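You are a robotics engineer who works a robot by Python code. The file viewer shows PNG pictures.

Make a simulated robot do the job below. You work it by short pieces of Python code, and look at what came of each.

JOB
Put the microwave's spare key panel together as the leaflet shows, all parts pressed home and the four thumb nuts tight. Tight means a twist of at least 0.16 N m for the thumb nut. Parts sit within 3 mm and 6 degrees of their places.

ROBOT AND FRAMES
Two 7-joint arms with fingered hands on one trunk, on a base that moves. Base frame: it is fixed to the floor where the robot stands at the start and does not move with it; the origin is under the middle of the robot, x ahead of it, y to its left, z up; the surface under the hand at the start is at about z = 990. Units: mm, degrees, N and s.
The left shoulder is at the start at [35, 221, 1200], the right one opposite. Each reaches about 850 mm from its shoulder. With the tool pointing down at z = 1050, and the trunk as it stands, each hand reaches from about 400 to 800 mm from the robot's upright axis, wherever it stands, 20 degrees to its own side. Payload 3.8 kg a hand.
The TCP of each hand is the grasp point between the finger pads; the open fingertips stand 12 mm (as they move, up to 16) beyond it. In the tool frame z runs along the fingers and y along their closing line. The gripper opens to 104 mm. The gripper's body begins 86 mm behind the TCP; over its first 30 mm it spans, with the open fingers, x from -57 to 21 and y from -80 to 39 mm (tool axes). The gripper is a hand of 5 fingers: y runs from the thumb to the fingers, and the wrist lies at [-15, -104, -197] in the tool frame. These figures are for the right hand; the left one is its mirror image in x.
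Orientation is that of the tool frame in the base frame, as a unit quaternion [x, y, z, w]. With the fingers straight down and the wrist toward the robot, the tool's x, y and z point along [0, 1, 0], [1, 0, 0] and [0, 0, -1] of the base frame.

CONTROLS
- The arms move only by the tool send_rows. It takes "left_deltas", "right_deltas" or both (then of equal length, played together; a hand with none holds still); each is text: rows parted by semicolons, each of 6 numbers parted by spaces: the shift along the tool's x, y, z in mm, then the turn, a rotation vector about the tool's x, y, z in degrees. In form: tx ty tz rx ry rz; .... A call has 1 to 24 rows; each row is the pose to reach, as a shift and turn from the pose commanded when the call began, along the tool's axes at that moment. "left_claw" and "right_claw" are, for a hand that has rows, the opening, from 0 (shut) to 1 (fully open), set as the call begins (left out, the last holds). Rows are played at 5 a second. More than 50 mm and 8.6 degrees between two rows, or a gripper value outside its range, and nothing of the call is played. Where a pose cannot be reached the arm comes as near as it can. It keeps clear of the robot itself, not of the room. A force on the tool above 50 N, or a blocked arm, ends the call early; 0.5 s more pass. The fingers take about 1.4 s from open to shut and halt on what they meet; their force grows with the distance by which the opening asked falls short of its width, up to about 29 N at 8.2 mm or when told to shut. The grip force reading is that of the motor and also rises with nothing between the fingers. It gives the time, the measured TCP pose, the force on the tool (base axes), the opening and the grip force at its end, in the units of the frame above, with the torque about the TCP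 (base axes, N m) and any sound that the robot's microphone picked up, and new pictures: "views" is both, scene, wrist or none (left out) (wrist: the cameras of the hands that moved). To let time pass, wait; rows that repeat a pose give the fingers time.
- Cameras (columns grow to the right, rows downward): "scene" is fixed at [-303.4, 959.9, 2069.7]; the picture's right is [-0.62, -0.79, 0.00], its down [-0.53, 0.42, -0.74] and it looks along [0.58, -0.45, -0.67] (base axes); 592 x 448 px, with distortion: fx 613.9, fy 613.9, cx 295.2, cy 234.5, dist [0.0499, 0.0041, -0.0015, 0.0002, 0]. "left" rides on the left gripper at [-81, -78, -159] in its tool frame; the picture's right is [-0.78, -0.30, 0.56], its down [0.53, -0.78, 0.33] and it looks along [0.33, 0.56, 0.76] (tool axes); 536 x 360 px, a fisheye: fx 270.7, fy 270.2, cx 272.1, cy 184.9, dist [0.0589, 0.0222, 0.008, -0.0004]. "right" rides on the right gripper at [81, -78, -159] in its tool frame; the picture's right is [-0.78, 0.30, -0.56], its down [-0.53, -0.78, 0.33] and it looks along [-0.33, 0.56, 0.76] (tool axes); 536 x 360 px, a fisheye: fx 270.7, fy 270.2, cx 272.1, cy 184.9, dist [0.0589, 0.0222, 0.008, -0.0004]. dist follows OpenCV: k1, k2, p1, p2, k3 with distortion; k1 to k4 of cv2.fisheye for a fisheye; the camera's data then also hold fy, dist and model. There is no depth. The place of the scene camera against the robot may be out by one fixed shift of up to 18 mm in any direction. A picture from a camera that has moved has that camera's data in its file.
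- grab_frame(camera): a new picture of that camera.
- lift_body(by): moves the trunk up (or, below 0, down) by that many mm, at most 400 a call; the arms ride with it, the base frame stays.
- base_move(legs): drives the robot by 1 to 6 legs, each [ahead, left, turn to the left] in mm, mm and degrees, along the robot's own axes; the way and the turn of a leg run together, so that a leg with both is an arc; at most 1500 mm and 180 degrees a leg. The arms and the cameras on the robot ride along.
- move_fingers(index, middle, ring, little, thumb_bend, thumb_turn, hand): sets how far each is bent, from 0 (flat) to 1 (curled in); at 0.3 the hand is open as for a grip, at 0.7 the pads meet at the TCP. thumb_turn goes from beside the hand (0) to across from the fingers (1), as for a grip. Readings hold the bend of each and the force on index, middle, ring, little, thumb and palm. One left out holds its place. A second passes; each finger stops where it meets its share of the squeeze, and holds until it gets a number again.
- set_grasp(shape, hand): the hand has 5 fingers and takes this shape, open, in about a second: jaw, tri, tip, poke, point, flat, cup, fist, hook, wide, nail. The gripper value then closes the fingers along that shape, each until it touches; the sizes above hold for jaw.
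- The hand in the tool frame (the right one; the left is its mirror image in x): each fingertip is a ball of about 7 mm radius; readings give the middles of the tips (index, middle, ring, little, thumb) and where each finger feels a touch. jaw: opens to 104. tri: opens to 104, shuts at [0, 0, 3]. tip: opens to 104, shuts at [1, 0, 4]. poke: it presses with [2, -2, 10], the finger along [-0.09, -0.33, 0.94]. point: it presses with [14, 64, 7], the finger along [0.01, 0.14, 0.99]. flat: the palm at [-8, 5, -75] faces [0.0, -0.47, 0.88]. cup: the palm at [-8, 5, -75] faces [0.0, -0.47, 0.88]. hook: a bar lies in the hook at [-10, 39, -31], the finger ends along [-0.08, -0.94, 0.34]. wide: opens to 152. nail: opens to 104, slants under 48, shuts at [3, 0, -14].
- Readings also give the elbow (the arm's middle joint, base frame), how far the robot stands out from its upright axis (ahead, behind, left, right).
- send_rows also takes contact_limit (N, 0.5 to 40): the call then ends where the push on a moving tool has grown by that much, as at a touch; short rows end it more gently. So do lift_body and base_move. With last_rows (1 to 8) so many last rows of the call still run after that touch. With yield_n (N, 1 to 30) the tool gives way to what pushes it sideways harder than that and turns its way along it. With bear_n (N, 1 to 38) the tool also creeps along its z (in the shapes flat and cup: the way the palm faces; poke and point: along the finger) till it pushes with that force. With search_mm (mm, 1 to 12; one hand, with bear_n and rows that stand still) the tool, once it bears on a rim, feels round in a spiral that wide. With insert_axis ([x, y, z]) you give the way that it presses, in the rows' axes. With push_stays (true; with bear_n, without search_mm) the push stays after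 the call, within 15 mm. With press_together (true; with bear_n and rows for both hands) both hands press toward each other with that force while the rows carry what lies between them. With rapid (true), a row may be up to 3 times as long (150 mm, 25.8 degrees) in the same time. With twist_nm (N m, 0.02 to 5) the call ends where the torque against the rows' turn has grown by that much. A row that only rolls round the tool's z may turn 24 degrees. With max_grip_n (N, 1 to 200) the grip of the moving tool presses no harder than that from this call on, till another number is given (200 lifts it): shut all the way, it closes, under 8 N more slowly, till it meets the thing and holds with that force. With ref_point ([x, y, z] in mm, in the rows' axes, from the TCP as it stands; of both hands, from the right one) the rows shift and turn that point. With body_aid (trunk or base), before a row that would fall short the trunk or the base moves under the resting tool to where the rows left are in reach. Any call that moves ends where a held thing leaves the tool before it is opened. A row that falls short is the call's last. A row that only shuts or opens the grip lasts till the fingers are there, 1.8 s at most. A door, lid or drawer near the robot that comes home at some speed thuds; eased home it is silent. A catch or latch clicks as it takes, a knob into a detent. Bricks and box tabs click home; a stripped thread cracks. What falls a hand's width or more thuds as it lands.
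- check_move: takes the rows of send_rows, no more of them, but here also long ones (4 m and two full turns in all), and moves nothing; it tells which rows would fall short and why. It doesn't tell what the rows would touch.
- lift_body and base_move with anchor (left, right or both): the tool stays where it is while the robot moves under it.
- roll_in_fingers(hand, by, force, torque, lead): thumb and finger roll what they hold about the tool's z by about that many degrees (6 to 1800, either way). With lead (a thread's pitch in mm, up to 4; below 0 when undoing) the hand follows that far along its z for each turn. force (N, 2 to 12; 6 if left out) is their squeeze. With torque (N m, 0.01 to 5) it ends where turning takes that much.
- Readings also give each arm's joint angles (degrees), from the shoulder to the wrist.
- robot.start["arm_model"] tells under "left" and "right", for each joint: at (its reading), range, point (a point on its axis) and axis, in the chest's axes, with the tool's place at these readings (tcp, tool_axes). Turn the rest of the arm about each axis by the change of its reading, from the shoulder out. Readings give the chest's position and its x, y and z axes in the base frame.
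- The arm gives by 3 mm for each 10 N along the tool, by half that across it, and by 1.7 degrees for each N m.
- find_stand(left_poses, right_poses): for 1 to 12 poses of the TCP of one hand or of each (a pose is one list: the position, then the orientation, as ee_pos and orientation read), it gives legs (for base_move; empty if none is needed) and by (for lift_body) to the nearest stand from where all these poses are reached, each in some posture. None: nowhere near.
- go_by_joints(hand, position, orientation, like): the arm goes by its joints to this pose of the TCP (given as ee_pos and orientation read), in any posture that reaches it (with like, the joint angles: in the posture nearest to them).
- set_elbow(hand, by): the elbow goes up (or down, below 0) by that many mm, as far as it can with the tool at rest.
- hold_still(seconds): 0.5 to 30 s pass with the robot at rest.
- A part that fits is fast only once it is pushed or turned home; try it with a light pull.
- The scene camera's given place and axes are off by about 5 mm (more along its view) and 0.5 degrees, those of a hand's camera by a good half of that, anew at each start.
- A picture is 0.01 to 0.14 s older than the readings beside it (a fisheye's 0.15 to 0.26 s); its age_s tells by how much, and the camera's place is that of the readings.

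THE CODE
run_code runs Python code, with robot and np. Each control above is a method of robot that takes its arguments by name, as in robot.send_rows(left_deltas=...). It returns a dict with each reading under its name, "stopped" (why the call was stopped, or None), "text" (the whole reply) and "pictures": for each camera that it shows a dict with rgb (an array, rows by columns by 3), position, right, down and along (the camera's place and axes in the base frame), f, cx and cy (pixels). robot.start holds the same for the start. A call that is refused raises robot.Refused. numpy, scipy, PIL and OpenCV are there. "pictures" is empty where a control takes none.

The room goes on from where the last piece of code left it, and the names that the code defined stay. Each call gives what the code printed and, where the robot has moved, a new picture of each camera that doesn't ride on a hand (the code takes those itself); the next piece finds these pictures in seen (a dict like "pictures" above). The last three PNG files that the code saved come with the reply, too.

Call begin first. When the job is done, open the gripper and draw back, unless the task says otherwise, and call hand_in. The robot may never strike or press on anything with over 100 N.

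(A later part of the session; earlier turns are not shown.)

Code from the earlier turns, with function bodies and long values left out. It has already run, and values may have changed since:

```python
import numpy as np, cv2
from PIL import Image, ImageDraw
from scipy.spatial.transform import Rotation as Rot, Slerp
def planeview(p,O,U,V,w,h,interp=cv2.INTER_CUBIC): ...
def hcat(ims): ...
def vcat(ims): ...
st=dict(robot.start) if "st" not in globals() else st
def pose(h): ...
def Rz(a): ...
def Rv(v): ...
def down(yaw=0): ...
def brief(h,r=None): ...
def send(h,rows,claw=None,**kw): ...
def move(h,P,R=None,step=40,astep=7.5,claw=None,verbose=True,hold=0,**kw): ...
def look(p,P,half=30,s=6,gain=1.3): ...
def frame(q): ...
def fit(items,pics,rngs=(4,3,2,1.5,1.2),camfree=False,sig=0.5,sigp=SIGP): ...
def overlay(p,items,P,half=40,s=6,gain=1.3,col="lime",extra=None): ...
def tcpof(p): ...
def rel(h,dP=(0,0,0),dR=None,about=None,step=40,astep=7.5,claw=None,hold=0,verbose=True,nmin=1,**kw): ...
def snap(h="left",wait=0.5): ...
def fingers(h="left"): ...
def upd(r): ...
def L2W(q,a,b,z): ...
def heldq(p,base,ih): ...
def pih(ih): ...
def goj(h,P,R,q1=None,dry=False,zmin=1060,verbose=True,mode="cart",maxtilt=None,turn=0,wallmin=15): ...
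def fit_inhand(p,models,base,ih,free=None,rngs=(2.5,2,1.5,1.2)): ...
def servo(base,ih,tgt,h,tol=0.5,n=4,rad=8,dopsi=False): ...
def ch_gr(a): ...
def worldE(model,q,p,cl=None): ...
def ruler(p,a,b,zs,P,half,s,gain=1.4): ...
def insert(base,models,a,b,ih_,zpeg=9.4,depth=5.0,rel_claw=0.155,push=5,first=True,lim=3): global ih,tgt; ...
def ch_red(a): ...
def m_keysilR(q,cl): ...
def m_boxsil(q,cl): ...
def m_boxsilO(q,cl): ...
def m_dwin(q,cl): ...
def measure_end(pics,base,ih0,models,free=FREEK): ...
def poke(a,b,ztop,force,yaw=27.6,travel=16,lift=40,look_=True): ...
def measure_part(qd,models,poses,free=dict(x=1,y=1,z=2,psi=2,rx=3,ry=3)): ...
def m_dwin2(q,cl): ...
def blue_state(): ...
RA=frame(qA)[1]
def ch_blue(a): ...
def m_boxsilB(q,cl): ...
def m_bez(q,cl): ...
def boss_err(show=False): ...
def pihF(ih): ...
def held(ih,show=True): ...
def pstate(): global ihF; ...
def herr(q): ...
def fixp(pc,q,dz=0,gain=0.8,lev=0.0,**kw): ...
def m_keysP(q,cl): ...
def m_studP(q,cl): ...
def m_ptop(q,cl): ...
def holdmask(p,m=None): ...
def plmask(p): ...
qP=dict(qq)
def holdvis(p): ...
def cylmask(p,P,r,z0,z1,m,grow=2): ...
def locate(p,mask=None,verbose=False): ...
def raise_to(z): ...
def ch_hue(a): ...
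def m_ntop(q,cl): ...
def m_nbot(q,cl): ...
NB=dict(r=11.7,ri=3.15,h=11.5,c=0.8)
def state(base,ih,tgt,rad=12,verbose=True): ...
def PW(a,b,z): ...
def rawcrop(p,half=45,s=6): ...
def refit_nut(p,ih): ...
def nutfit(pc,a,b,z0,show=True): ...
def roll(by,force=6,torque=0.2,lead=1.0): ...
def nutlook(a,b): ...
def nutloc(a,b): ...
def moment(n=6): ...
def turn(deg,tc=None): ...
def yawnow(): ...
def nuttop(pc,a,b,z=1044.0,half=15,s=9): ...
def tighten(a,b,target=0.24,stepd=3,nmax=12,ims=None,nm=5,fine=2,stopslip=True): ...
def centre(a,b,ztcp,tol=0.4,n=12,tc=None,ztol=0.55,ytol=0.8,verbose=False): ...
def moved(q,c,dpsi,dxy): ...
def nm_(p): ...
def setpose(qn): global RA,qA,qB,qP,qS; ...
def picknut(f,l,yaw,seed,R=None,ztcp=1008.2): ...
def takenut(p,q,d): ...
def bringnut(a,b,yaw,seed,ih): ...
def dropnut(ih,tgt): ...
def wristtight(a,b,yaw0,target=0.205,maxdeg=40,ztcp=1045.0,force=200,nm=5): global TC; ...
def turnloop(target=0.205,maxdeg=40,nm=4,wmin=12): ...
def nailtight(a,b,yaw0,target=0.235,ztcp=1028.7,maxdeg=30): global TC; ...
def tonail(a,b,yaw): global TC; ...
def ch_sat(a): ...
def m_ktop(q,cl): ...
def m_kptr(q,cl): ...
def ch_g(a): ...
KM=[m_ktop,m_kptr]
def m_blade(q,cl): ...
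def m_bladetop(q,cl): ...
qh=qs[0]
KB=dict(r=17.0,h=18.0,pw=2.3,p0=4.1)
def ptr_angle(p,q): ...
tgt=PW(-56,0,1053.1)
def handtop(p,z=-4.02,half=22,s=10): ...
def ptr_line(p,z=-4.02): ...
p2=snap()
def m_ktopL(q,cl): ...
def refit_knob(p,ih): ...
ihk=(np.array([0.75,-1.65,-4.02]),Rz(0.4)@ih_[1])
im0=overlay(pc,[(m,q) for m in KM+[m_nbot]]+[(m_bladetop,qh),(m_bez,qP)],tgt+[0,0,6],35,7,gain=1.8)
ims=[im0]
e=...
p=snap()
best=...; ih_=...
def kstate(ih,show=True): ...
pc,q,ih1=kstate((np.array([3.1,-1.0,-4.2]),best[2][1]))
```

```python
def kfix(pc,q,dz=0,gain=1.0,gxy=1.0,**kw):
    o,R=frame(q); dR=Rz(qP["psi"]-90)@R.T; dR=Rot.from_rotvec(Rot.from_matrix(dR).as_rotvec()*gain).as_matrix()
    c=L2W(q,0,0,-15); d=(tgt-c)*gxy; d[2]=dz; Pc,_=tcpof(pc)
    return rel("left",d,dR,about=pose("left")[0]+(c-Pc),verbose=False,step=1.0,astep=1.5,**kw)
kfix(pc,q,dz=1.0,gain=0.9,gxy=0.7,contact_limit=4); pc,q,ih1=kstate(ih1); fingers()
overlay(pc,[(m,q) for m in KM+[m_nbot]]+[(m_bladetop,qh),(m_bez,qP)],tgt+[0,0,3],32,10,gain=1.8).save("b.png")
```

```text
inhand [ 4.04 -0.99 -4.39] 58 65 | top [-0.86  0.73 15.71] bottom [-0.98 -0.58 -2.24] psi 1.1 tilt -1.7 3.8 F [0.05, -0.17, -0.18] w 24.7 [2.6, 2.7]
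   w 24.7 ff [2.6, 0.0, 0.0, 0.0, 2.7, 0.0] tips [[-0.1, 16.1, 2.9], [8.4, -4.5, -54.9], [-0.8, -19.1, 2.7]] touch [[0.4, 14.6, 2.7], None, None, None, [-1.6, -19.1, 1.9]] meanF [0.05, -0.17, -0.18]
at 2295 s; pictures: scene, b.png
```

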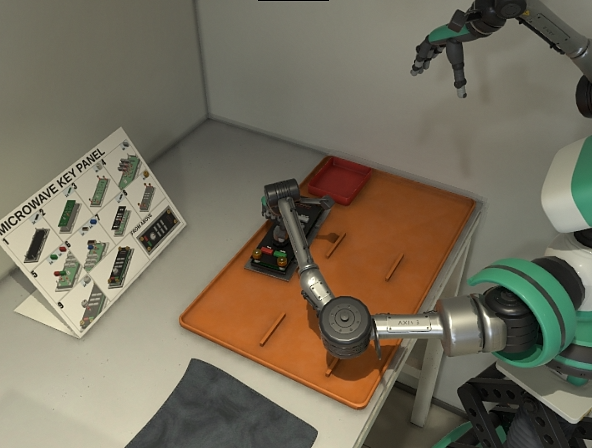

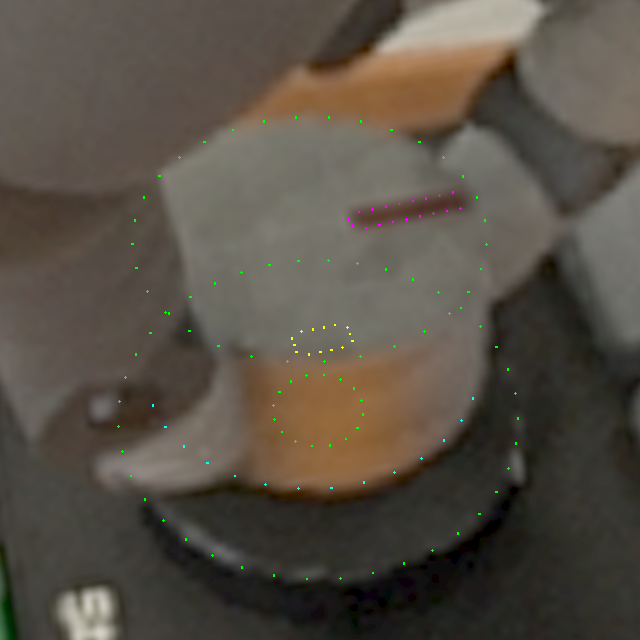

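```python
kfix(pc,q,dz=0,gain=0.8,gxy=0.6,contact_limit=4); pc,q,ih1=kstate(ih1)
if np.hypot(q["rx"],q["ry"])<3.5:
    r=rel("left",[0,0,-9],step=0.6,contact_limit=2.0,verbose=False); pc,q,ih1=kstate(ih1); fingers()
overlay(pc,[(m,q) for m in KM+[m_nbot]]+[(m_bladetop,qh),(m_bez,qP)],tgt+[0,0,3],32,10,gain=1.8).save("b.png")
```

```text
inhand [ 3.99 -0.96 -4.5 ] 50 65 | top [ 1.38  0.69 15.39] bottom [ 1.28  0.3  -2.61] psi 1.2 tilt -0.3 1.2 F [0.12, -0.08, 0.29] w 25.0 [2.6, 2.7]
   SOUND: ['heard: snap']
left p [ 597.3  310.9 1054.5] z [ 0.11  0.14 -0.98] yaw -39.5 F [1.6, -0.1, 2.7] M [-0.09, -0.19, 0.01] w 20.5 gf 3.1 ff [0.0, 0.0, 0.1, 0.0, 0.0, 0.1] | stop: stopped in row 15 (left hand): the force on the tool changed by as much as was asked; the commanded pose now lies on the row's line, as far along as the tool got
  inhand [ 3.34 -2.39 -4.14] 61 67 | top [0.02 0.37 6.13] bottom [  0.43   0.67 -11.86] psi 1.2 tilt -0.7 -1.5 F [1.29, 0.61, 1.04] w 23.1 [0.0, 0.0]
   w 23.1 ff [0.0, 0.0, 0.0, 0.0, 0.0, 0.0] tips [[-1.4, 15.3, 4.8], [8.7, -3.0, -53.8], [0.3, -22.1, 3.0]] touch None meanF [1.29, 0.61, 1.04]
at 2301 s; pictures: scene, b.png
```

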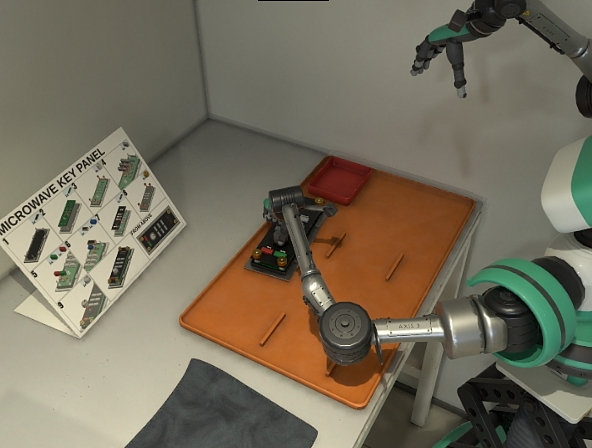

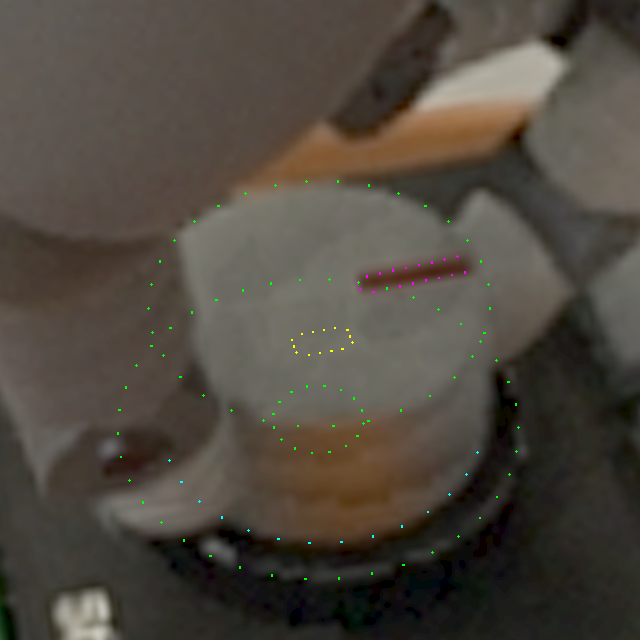

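```python
send("left",[[0]*6]*3,claw=0.46); fingers(); brief("left")
r=rel("left",[0,0,35],step=3,contact_limit=4,verbose=False); fingers(); brief("left")
def knobfit(p):
    P=PW(-56,0,1059.5); q=dict(KB,x=P[0],y=P[1],z=1059.5,psi=qP["psi"],rx=0,ry=0)
    pc=locate(p,cylmask(p,P,18,1041,1061,p["mask"].copy()))
    qs,_,info=fit([(m_ktopL,q,dict(x=.3,y=.3,z=2,psi=3,r=.4)),(m_ktop,q,{}),(m_kptr,q,{})],[pc],rngs=(2.5,2,1.5,1.2,1.0)); q=qs[0]
    print("knob",(RA.T@(frame(q)[0]-PW(-56,0,0))).round(2),"psi %.1f colour %.1f"%(q["psi"]-qP["psi"],q["psi"]-qP["psi"]+ptr_angle(pc,q)),info["inl"],info["n"]); return pc,q
pc,qk2=knobfit(snap())
hcat([overlay(pc,[(m,qk2) for m in KM],tgt,40,7,gain=1.8),look(pc,tgt,40,7,gain=1.8)]).save("b.png")
```

```text
w 47.4 ff [0.0, 0.0, 0.0, 0.0, 0.0, 0.1] tips [[-0.2, 31.4, 4.2], [8.0, -3.8, -47.2], [-0.1, -31.7, 2.6]] touch None meanF [0.07, 0.14, -0.15]
left p [ 597.6  311.3 1054.1] z [ 0.1   0.14 -0.98] yaw -39.5 F [-0.8, 0.1, 0.2] M [0.0, 0.0, -0.01] w 47.4 gf 0.0 ff [0.0, 0.0, 0.0, 0.0, 0.0, 0.1] | stop: None
   w 47.9 ff [0.0, 0.1, 0.0, 0.0, 0.0, 0.1] tips [[-0.2, 31.4, 4.2], [8.0, -3.8, -47.2], [-0.1, -31.7, 2.6]] touch None meanF None
left p [ 597.   311.8 1088.8] z [ 0.11  0.14 -0.98] yaw -39.6 F [-0.3, -0.4, -0.5] M [-0.05, 0.01, 0.01] w 47.9 gf 0.0 ff [0.0, 0.1, 0.0, 0.0, 0.0, 0.1] | stop: None
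knob [  -0.15    0.03 1059.64] psi 0.7 colour 1.5 50 56
at 2307 s; pictures: scene, b.png
```

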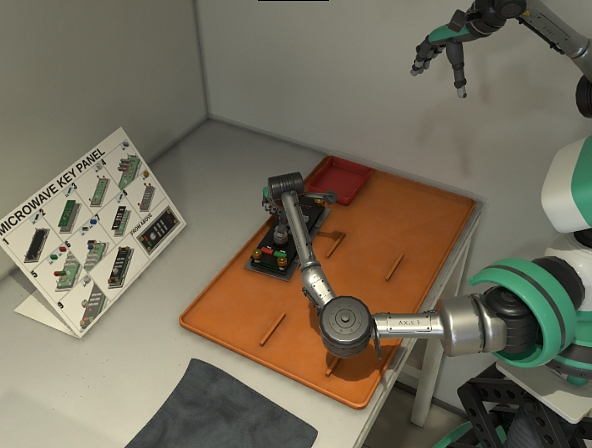

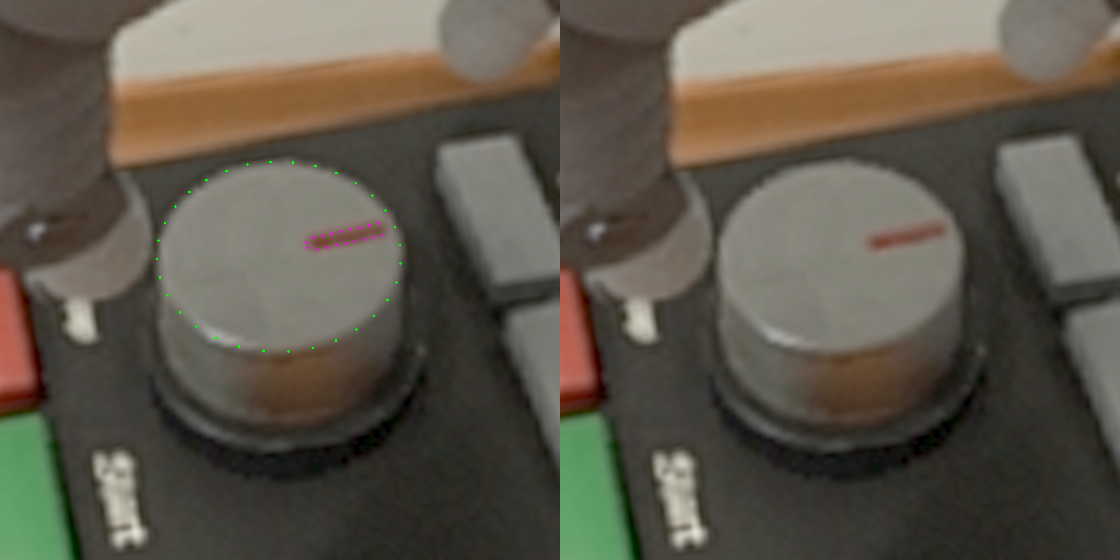

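```python
raise_to(1110)
goj("left",PW(-56,0,1105),down(0),q1=[85,55,-65,85,70,-70,25],zmin=1080,verbose=False)
upd(robot.set_grasp(shape="poke",hand="left")); send("left",[[0]*6],claw=0.0)
R=down(0); tip=np.array([-2,-1,10.3]); P=PW(-56,0,1059.6)
move("left",P+[0,0,8]-R@tip,R,verbose=False,step=15)
p=snap(); pc=locate(p,cylmask(p,P,18,1041,1061,p["mask"].copy())); Pc,Rc=tcpof(pc); tp=Pc+Rc@(p["tips"][0]*[1,1,0]+[0,0,10.3]); d=P+[0,0,4]-tp; print("tip off",(-d).round(1))
rel("left",d,verbose=False)
r=rel("left",[0,0,-14],step=0.7,contact_limit=13,verbose=False)
p=snap(); pc=locate(p,cylmask(p,P,18,1041,1061,p["mask"].copy())); Pc,Rc=tcpof(pc); print("tip",(RA.T@(Pc+Rc@tip-P)).round(1),"F",st["left_mean force"])
rel("left",[0,0,40],step=12,verbose=False)
upd(robot.set_grasp(shape="tip",hand="left")); send("left",[[0]*6],claw=0.1)
FV=[]
for (a_,b_,z,yaw,seed) in [(-130,-30,1105,5,[90,60,-72,85,70,-72,30]),(-70,-50,1110,30,[98,50,-82,85,58,-82,62]),(20,-50,1110,-30,[90,45,-70,75,88,-75,-10])]:
    goj("left",PW(a_,b_,z),down(yaw),q1=seed,zmin=1078,verbose=False); x=snap(); pc,qk2=knobfit(x); FV.append(pc)
hcat([look(x,PW(0,0,1030),160,2,gain=1.9) for x in FV[:2]]).save("a.png")
```

```text
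tip off [ 4.7 -1.3  6. ]
left p [ 596.6  317.  1068.7] z [ 0.01 -0.   -1.  ] yaw 0.0 F [0.1, -0.4, 0.3] M [-0.01, -0.03, 0.03] w 0.3 gf 0.1 ff [0.8, 0.0, 0.0, 0.1, 0.0, 0.0] | stop: stopped in row 18 (left hand): the force on the tool changed by as much as was asked; the commanded pose now lies on the row's line, as far along as the tool got
tip [-1.7 -2.   1. ] F [-0.28, -0.53, 1.4]
knob [   0.24   -0.06 1059.54] psi 0.8 colour 1.3 66 72
knob [  -0.13   -0.07 1059.73] psi 0.9 colour 0.9 66 72
knob [  -0.32   -0.1  1059.41] psi 1.3 colour 2.0 67 71
at 2329 s; pictures: scene, a.png
```

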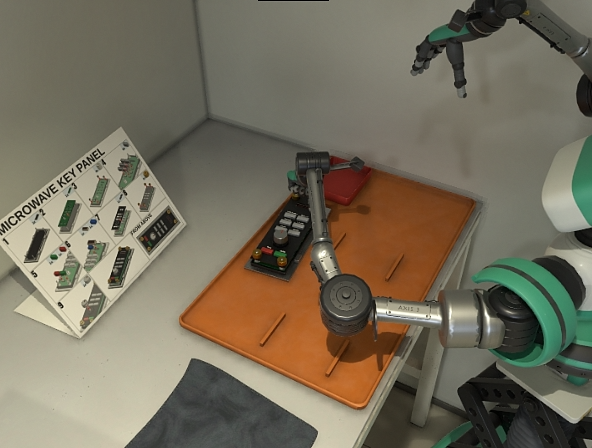

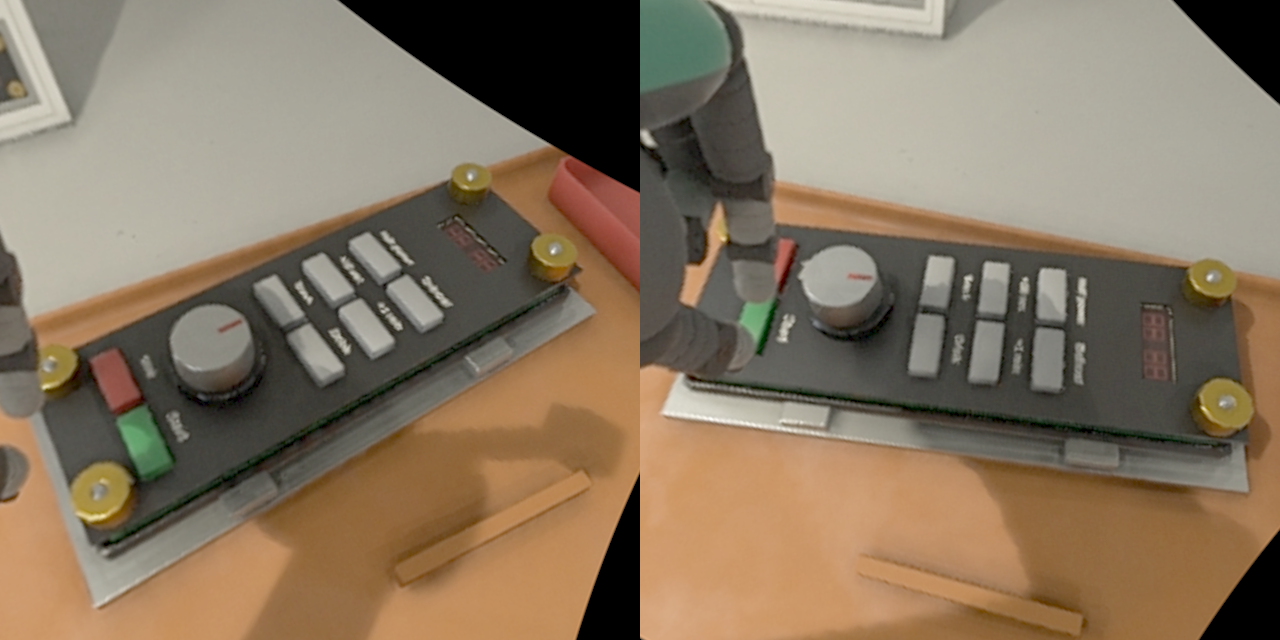

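```python
for (a_,b_) in [(-121,-33),(-121,33),(121,-33),(121,33)]:
    P=PW(a_,b_,1044); q=dict(NB,r=11.3,x=P[0],y=P[1],z=1044,psi=0,rx=0,ry=0)
    qs,_,info=fit([(m_ntop,q,dict(z=2,r=.5,x=.1,y=.1))],FV,rngs=(2,1.5,1.2)); print((a_,b_),"top %.1f r %.1f"%(qs[0]["z"],qs[0]["r"]),info["inl"],info["n"])
goj("left",PW(-60,60,1115),down(45),q1=[98,45,-82,65,55,-88,65],zmin=1078)
x=snap(); im=Image.fromarray(x["rgb"]); im.resize((1072,720),Image.LANCZOS).save("a.png"); LX=x
n=640; A=planeview(FV[0],PW(-160,60,1040),RA[:,0]/3,-RA[:,1]/3,960,360); Image.fromarray((255*(A/255.)**(1/1.8)).astype(np.uint8)).save("b.png")
```

```text
(-121, -33) top 1045.6 r 12.3 18 21
(-121, 33) top 1043.4 r 11.4 11 13
(121, -33) top 1044.1 r 12.2 57 71
(121, 33) top 1043.4 r 11.6 53 71
goj q1 [100.  42. -81.  67.  54. -89.  66.] margin 26 n 2 wall/elbow/lowest [ 288.  114. 1093.] tilt 4 jump 53
left p [ 647.8  345.3 1114.4] z [ 0. -0. -1.] yaw 44.8 F [-0.4, -0.1, 0.2] M [0.04, -0.03, -0.01] w 9.9 gf 0.1 ff [0.0, 0.0, 0.1, 0.0, 0.0, 0.0] | stop: None
   q [97.0, 41.5, -75.5, 67.4, 50.7, -91.0, 65.3]
at 2332 s; pictures: scene, a.png, b.png
```

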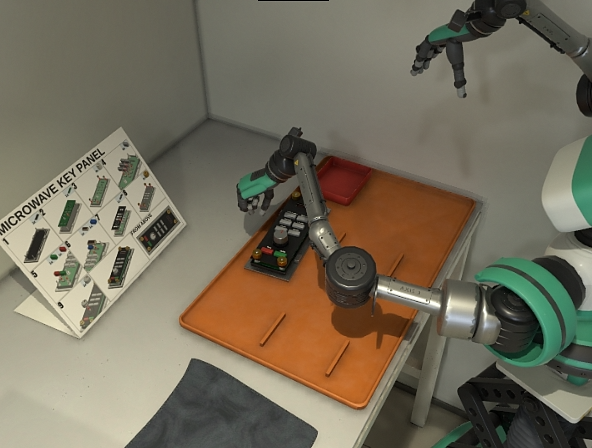

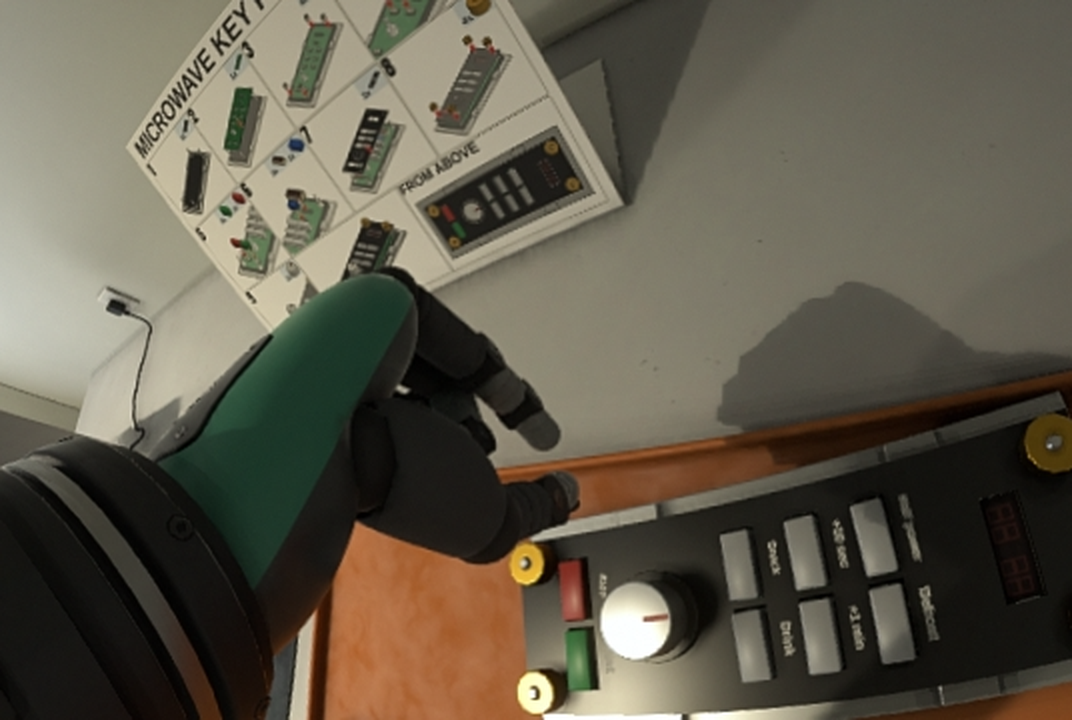

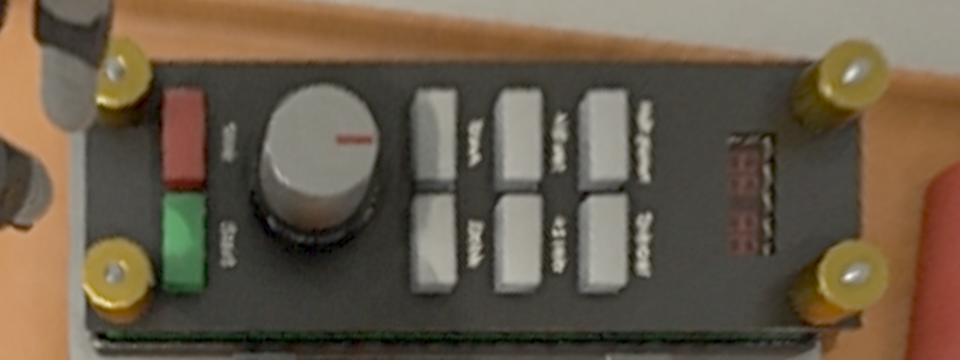

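```python
c=Image.fromarray(LX["rgb"]).crop((205,60,305,135)).resize((800,600),Image.BICUBIC); c.save("a.png")
GV=[]
for (a_,b_,z,yaw,seed) in [(-170,-70,1085,-10,[85,70,-65,95,80,-68,10]),(-175,-110,1060,-35,[80,75,-60,95,95,-68,-15])]:
    raise_to(1110) if not GV else None
    if not GV: goj("left",PW(a_,b_,1110),down(yaw),q1=seed,zmin=1078,verbose=False)
    goj("left",PW(a_,b_,z),down(yaw),q1=seed,zmin=1040,verbose=False); x=snap(); GV.append(locate(x,cylmask(x,PW(-56,0,0),18,1041,1061,x["mask"].copy()),verbose=True))
for (a_,b_) in [(-121,-33),(-121,33),(121,-33),(121,33)]:
    P=PW(a_,b_,1044); q=dict(NB,r=11.3,x=P[0],y=P[1],z=1044,psi=0,rx=0,ry=0)
    qs,_,info=fit([(m_ntop,q,dict(z=2,r=.5,x=.1,y=.1))],GV,rngs=(2,1.5,1.2)); print((a_,b_),"top %.1f r %.1f"%(qs[0]["z"],qs[0]["r"]),info["inl"],info["n"])
vcat([hcat([look(x,PW(a_,b_,1040),22,7,gain=2) for (a_,b_) in [(-121,-33),(-121,33),(121,-33),(121,33)]]) for x in GV]).save("b.png")
look(GV[1],PW(0,0,1025),170,3.2,gain=2).save("c.png")
```

```text
cam [ 0.68  0.42  1.02  0.02  0.02 -0.01] 220 / 269
  cam [ 0.59 -0.16  0.56 -0.01  0.02  0.  ] 170 / 198
(-121, -33) top 1045.5 r 12.5 21 24
(-121, 33) top 1044.1 r 11.8 9 9
(121, -33) top 1044.1 r 12.0 30 34
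(121, 33) top 1043.5 r 11.3 38 41
at 2338 s; pictures: scene, a.png, b.png, c.png
```

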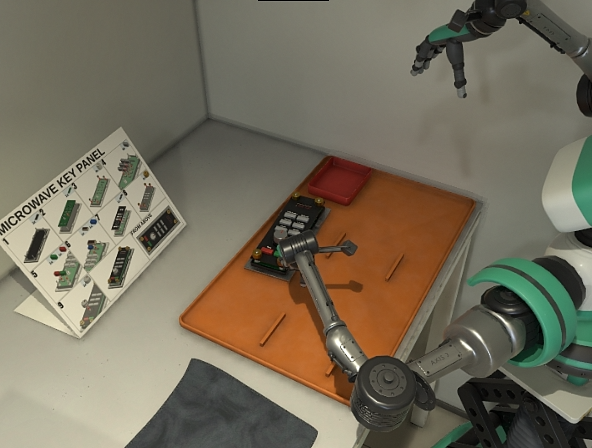

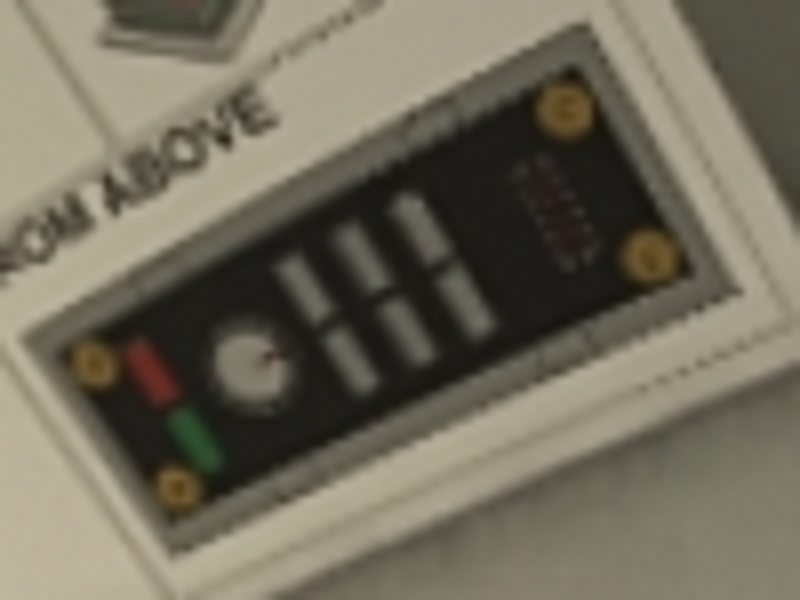

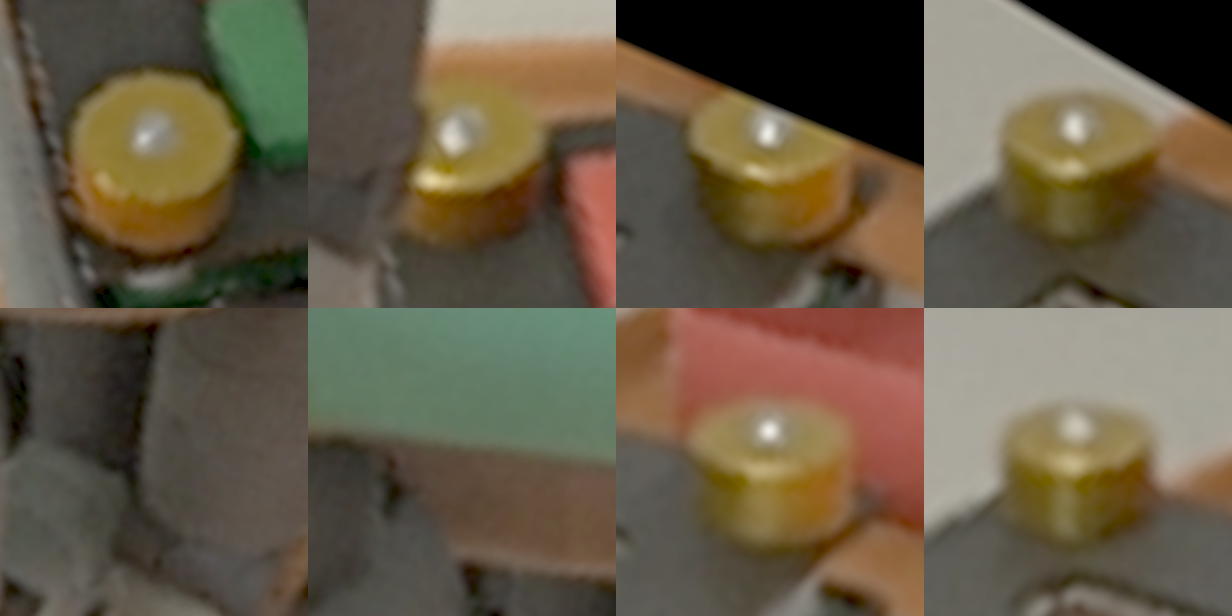

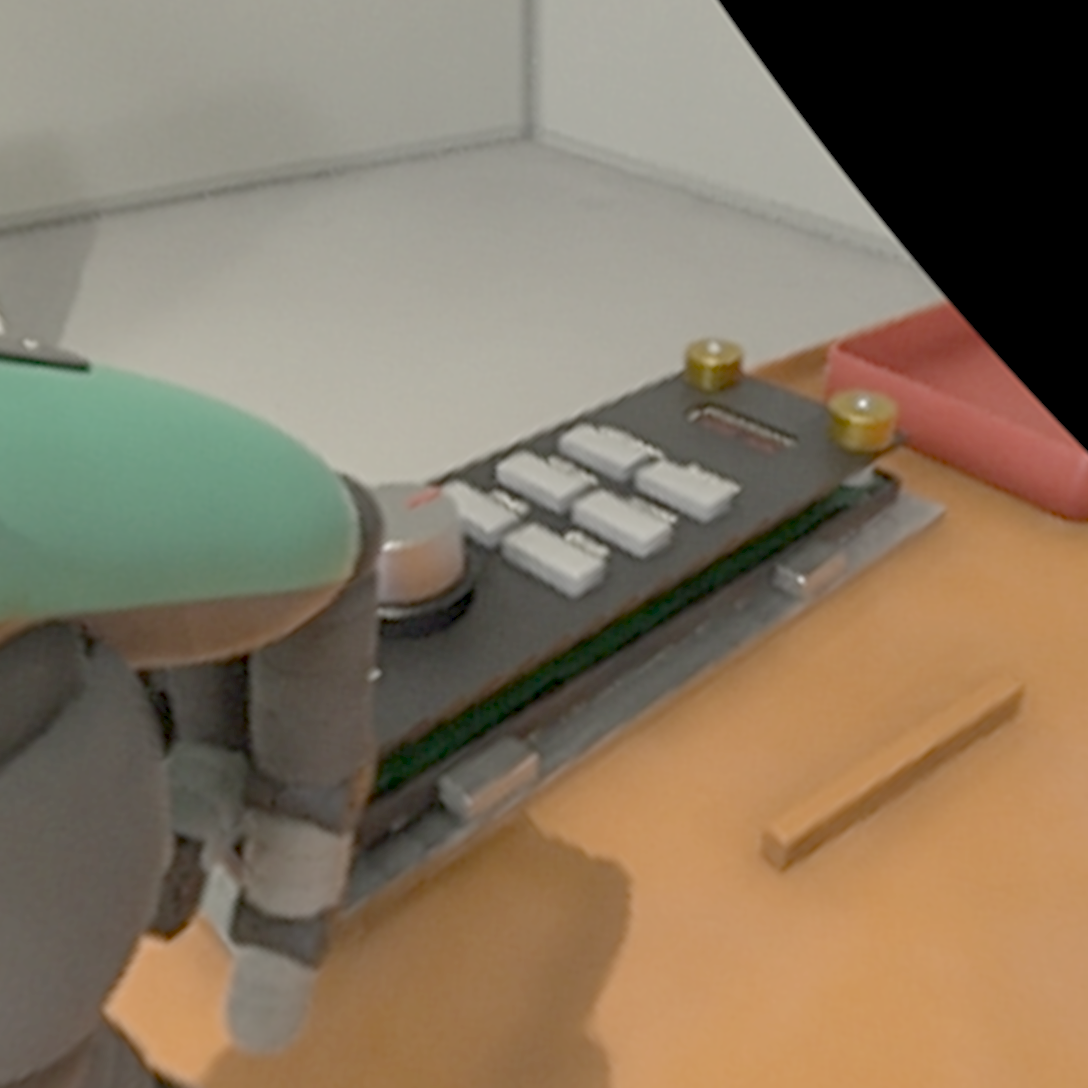

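```python
raise_to(1085)
goj("left",PW(-270,-40,1085),down(-10),q1=[85,80,-68,92,82,-65,5],zmin=1060,verbose=False)
rel("left",[0,0,-45],step=12,verbose=False)
x=snap(); x=locate(x,cylmask(x,PW(-56,0,0),18,1041,1061,x["mask"].copy()),verbose=True)
ims=[]
for (a_,b_) in [(-121,-33),(-121,33)]:
    P=PW(a_,b_,1044); q=dict(NB,r=11.3,x=P[0],y=P[1],z=1044,psi=0,rx=0,ry=0)
    qs,_,info=fit([(m_ntop,q,dict(z=2,r=.5,x=.1,y=.1))],[x],rngs=(2,1.5,1.2)); print((a_,b_),"top %.1f r %.1f"%(qs[0]["z"],qs[0]["r"]),info["inl"],info["n"])
    ims.append(overlay(x,[(m_ntop,dict(q,z=1043.9,r=11.2)),(m_nbot,dict(q,z=1043.9,r=11))],PW(a_,b_,1040),22,10,gain=2))
hcat(ims+[look(x,PW(-90,0,1035),75,3,gain=2)]).save("b.png")
```

```text
cam [ 0.91 -0.08  0.99 -0.02  0.    0.01] 74 / 103
(-121, -33) top 1043.5 r 11.5 15 20
(-121, 33) top 1043.9 r 11.8 16 23
at 2341 s; pictures: scene, b.png
```

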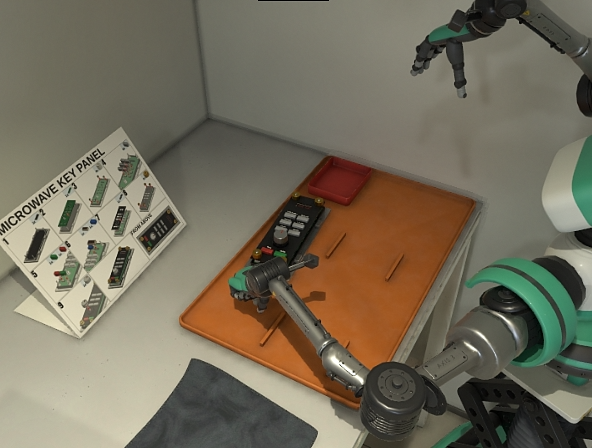

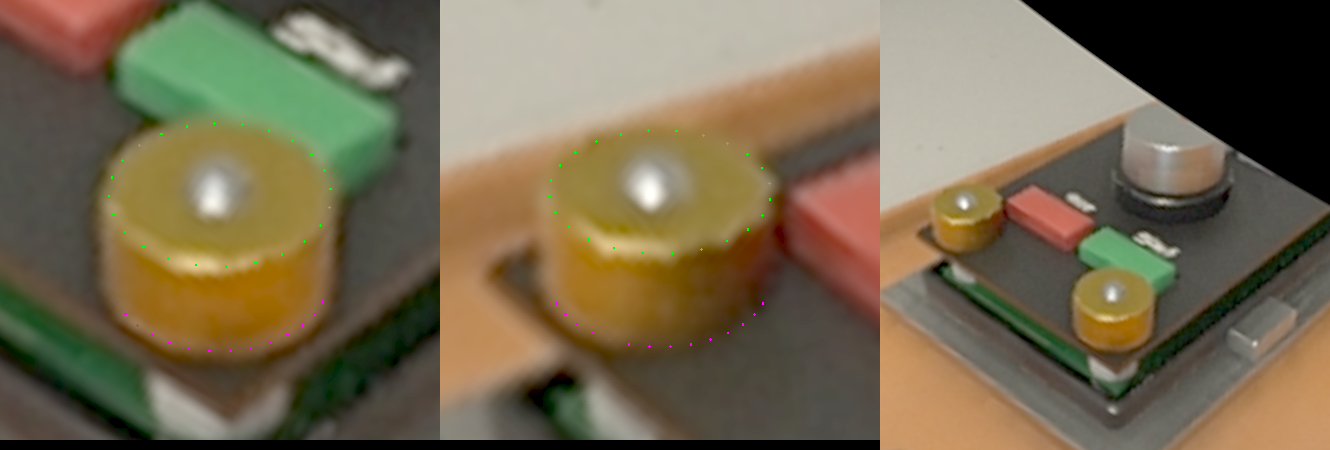

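```python
raise_to(1150)
upd(robot.set_grasp(shape="jaw",hand="left")); send("left",[[0]*6]*2,claw=1.0,max_grip_n=200)
goj("left",np.array([440.,430.,1200.]),down(-10),q1=[95,75,-62,100,95,-80,15],zmin=1120)
upd(robot.hold_still(seconds=2)); brief("left")
x=snap(); pc,qk2=knobfit(x); look(pc,PW(0,0,1025),170,3,gain=1.8).save("a.png")
s=robot.grab_frame(camera="scene")["pictures"]["scene"]["rgb"]; s0=robot.start["pictures"]["scene"]["rgb"]
hcat([Image.fromarray(s0),Image.fromarray(s)]).save("b.png")
```

```text
goj q1 [ 96.  88. -60. 102.  94. -84.   5.] margin 31 n 1 wall/elbow/lowest [ 551.  127. 1141.] tilt 0 jump 14
left p [ 438.5  430.1 1200.5] z [ 0.  0. -1.] yaw -10.0 F [-0.3, 0.3, 0.3] M [0.01, 0.02, -0.01] w 98.3 gf 0.1 ff [0.0, 0.1, 0.0, 0.0, 0.0, 0.0] | stop: None
   q [86.4, 87.8, -49.7, 102.0, 93.3, -84.5, 5.2]
left p [ 440.2  429.6 1200.3] z [ 0.  0. -1.] yaw -10.1 F [0.5, 0.2, -0.8] M [0.03, 0.01, 0.01] w 98.3 gf 0.1 ff [0.1, 0.0, 0.0, 0.1, 0.0, 0.1] | stop: None
knob [   0.08   -0.09 1059.24] psi 0.5 colour 2.7 68 75
at 2348 s; pictures: scene, a.png, b.png
```

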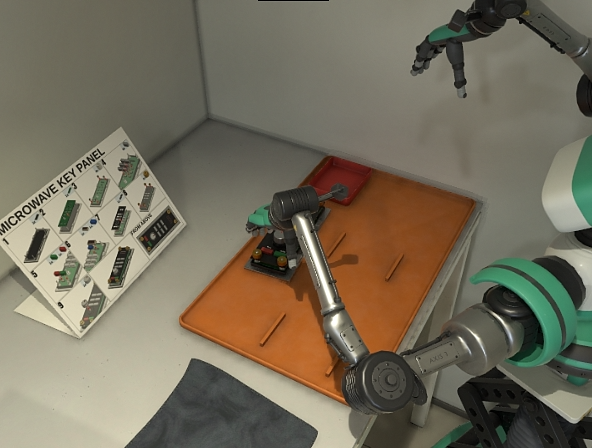

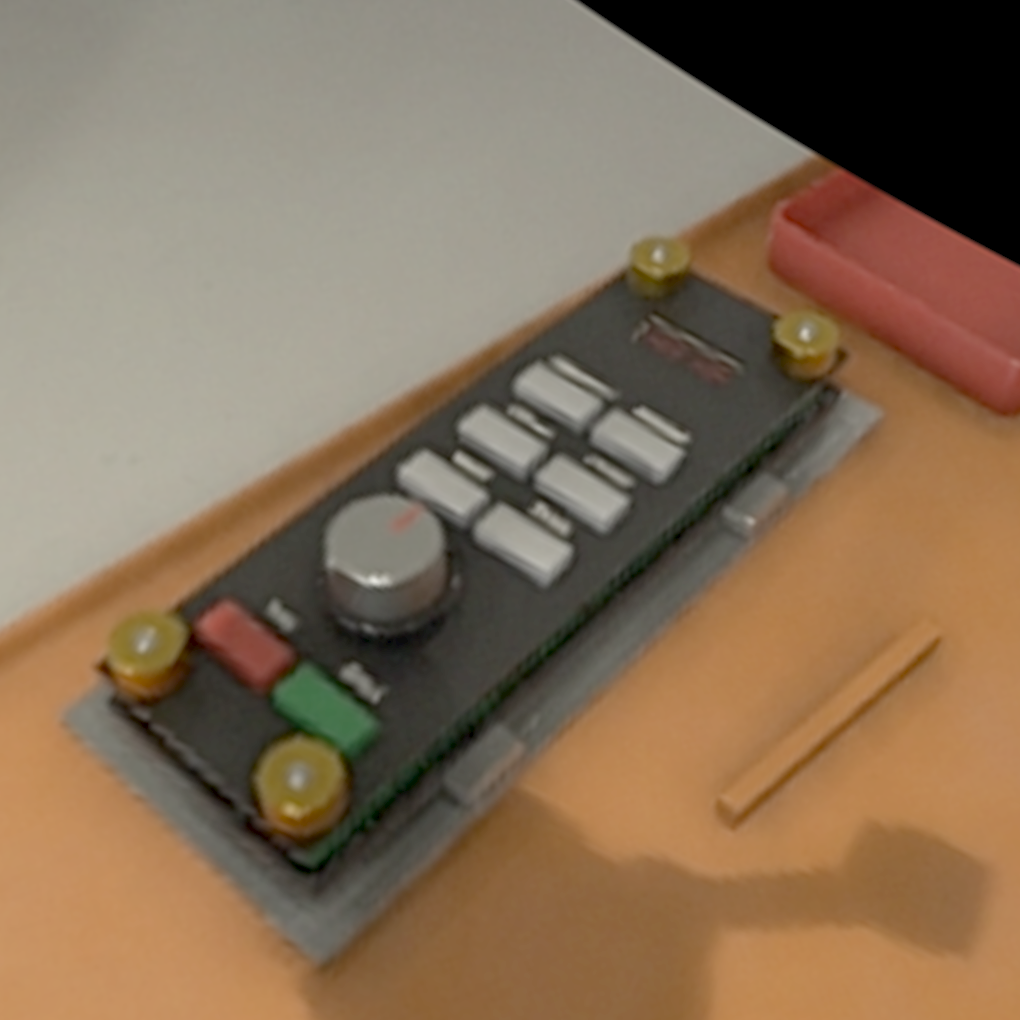

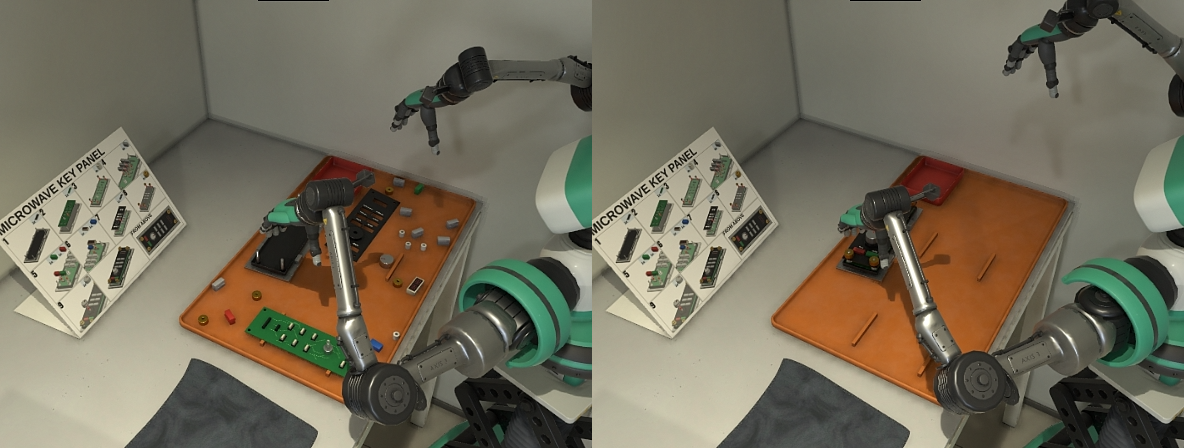

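Request:
hand_in()

```text
Handed in.
```

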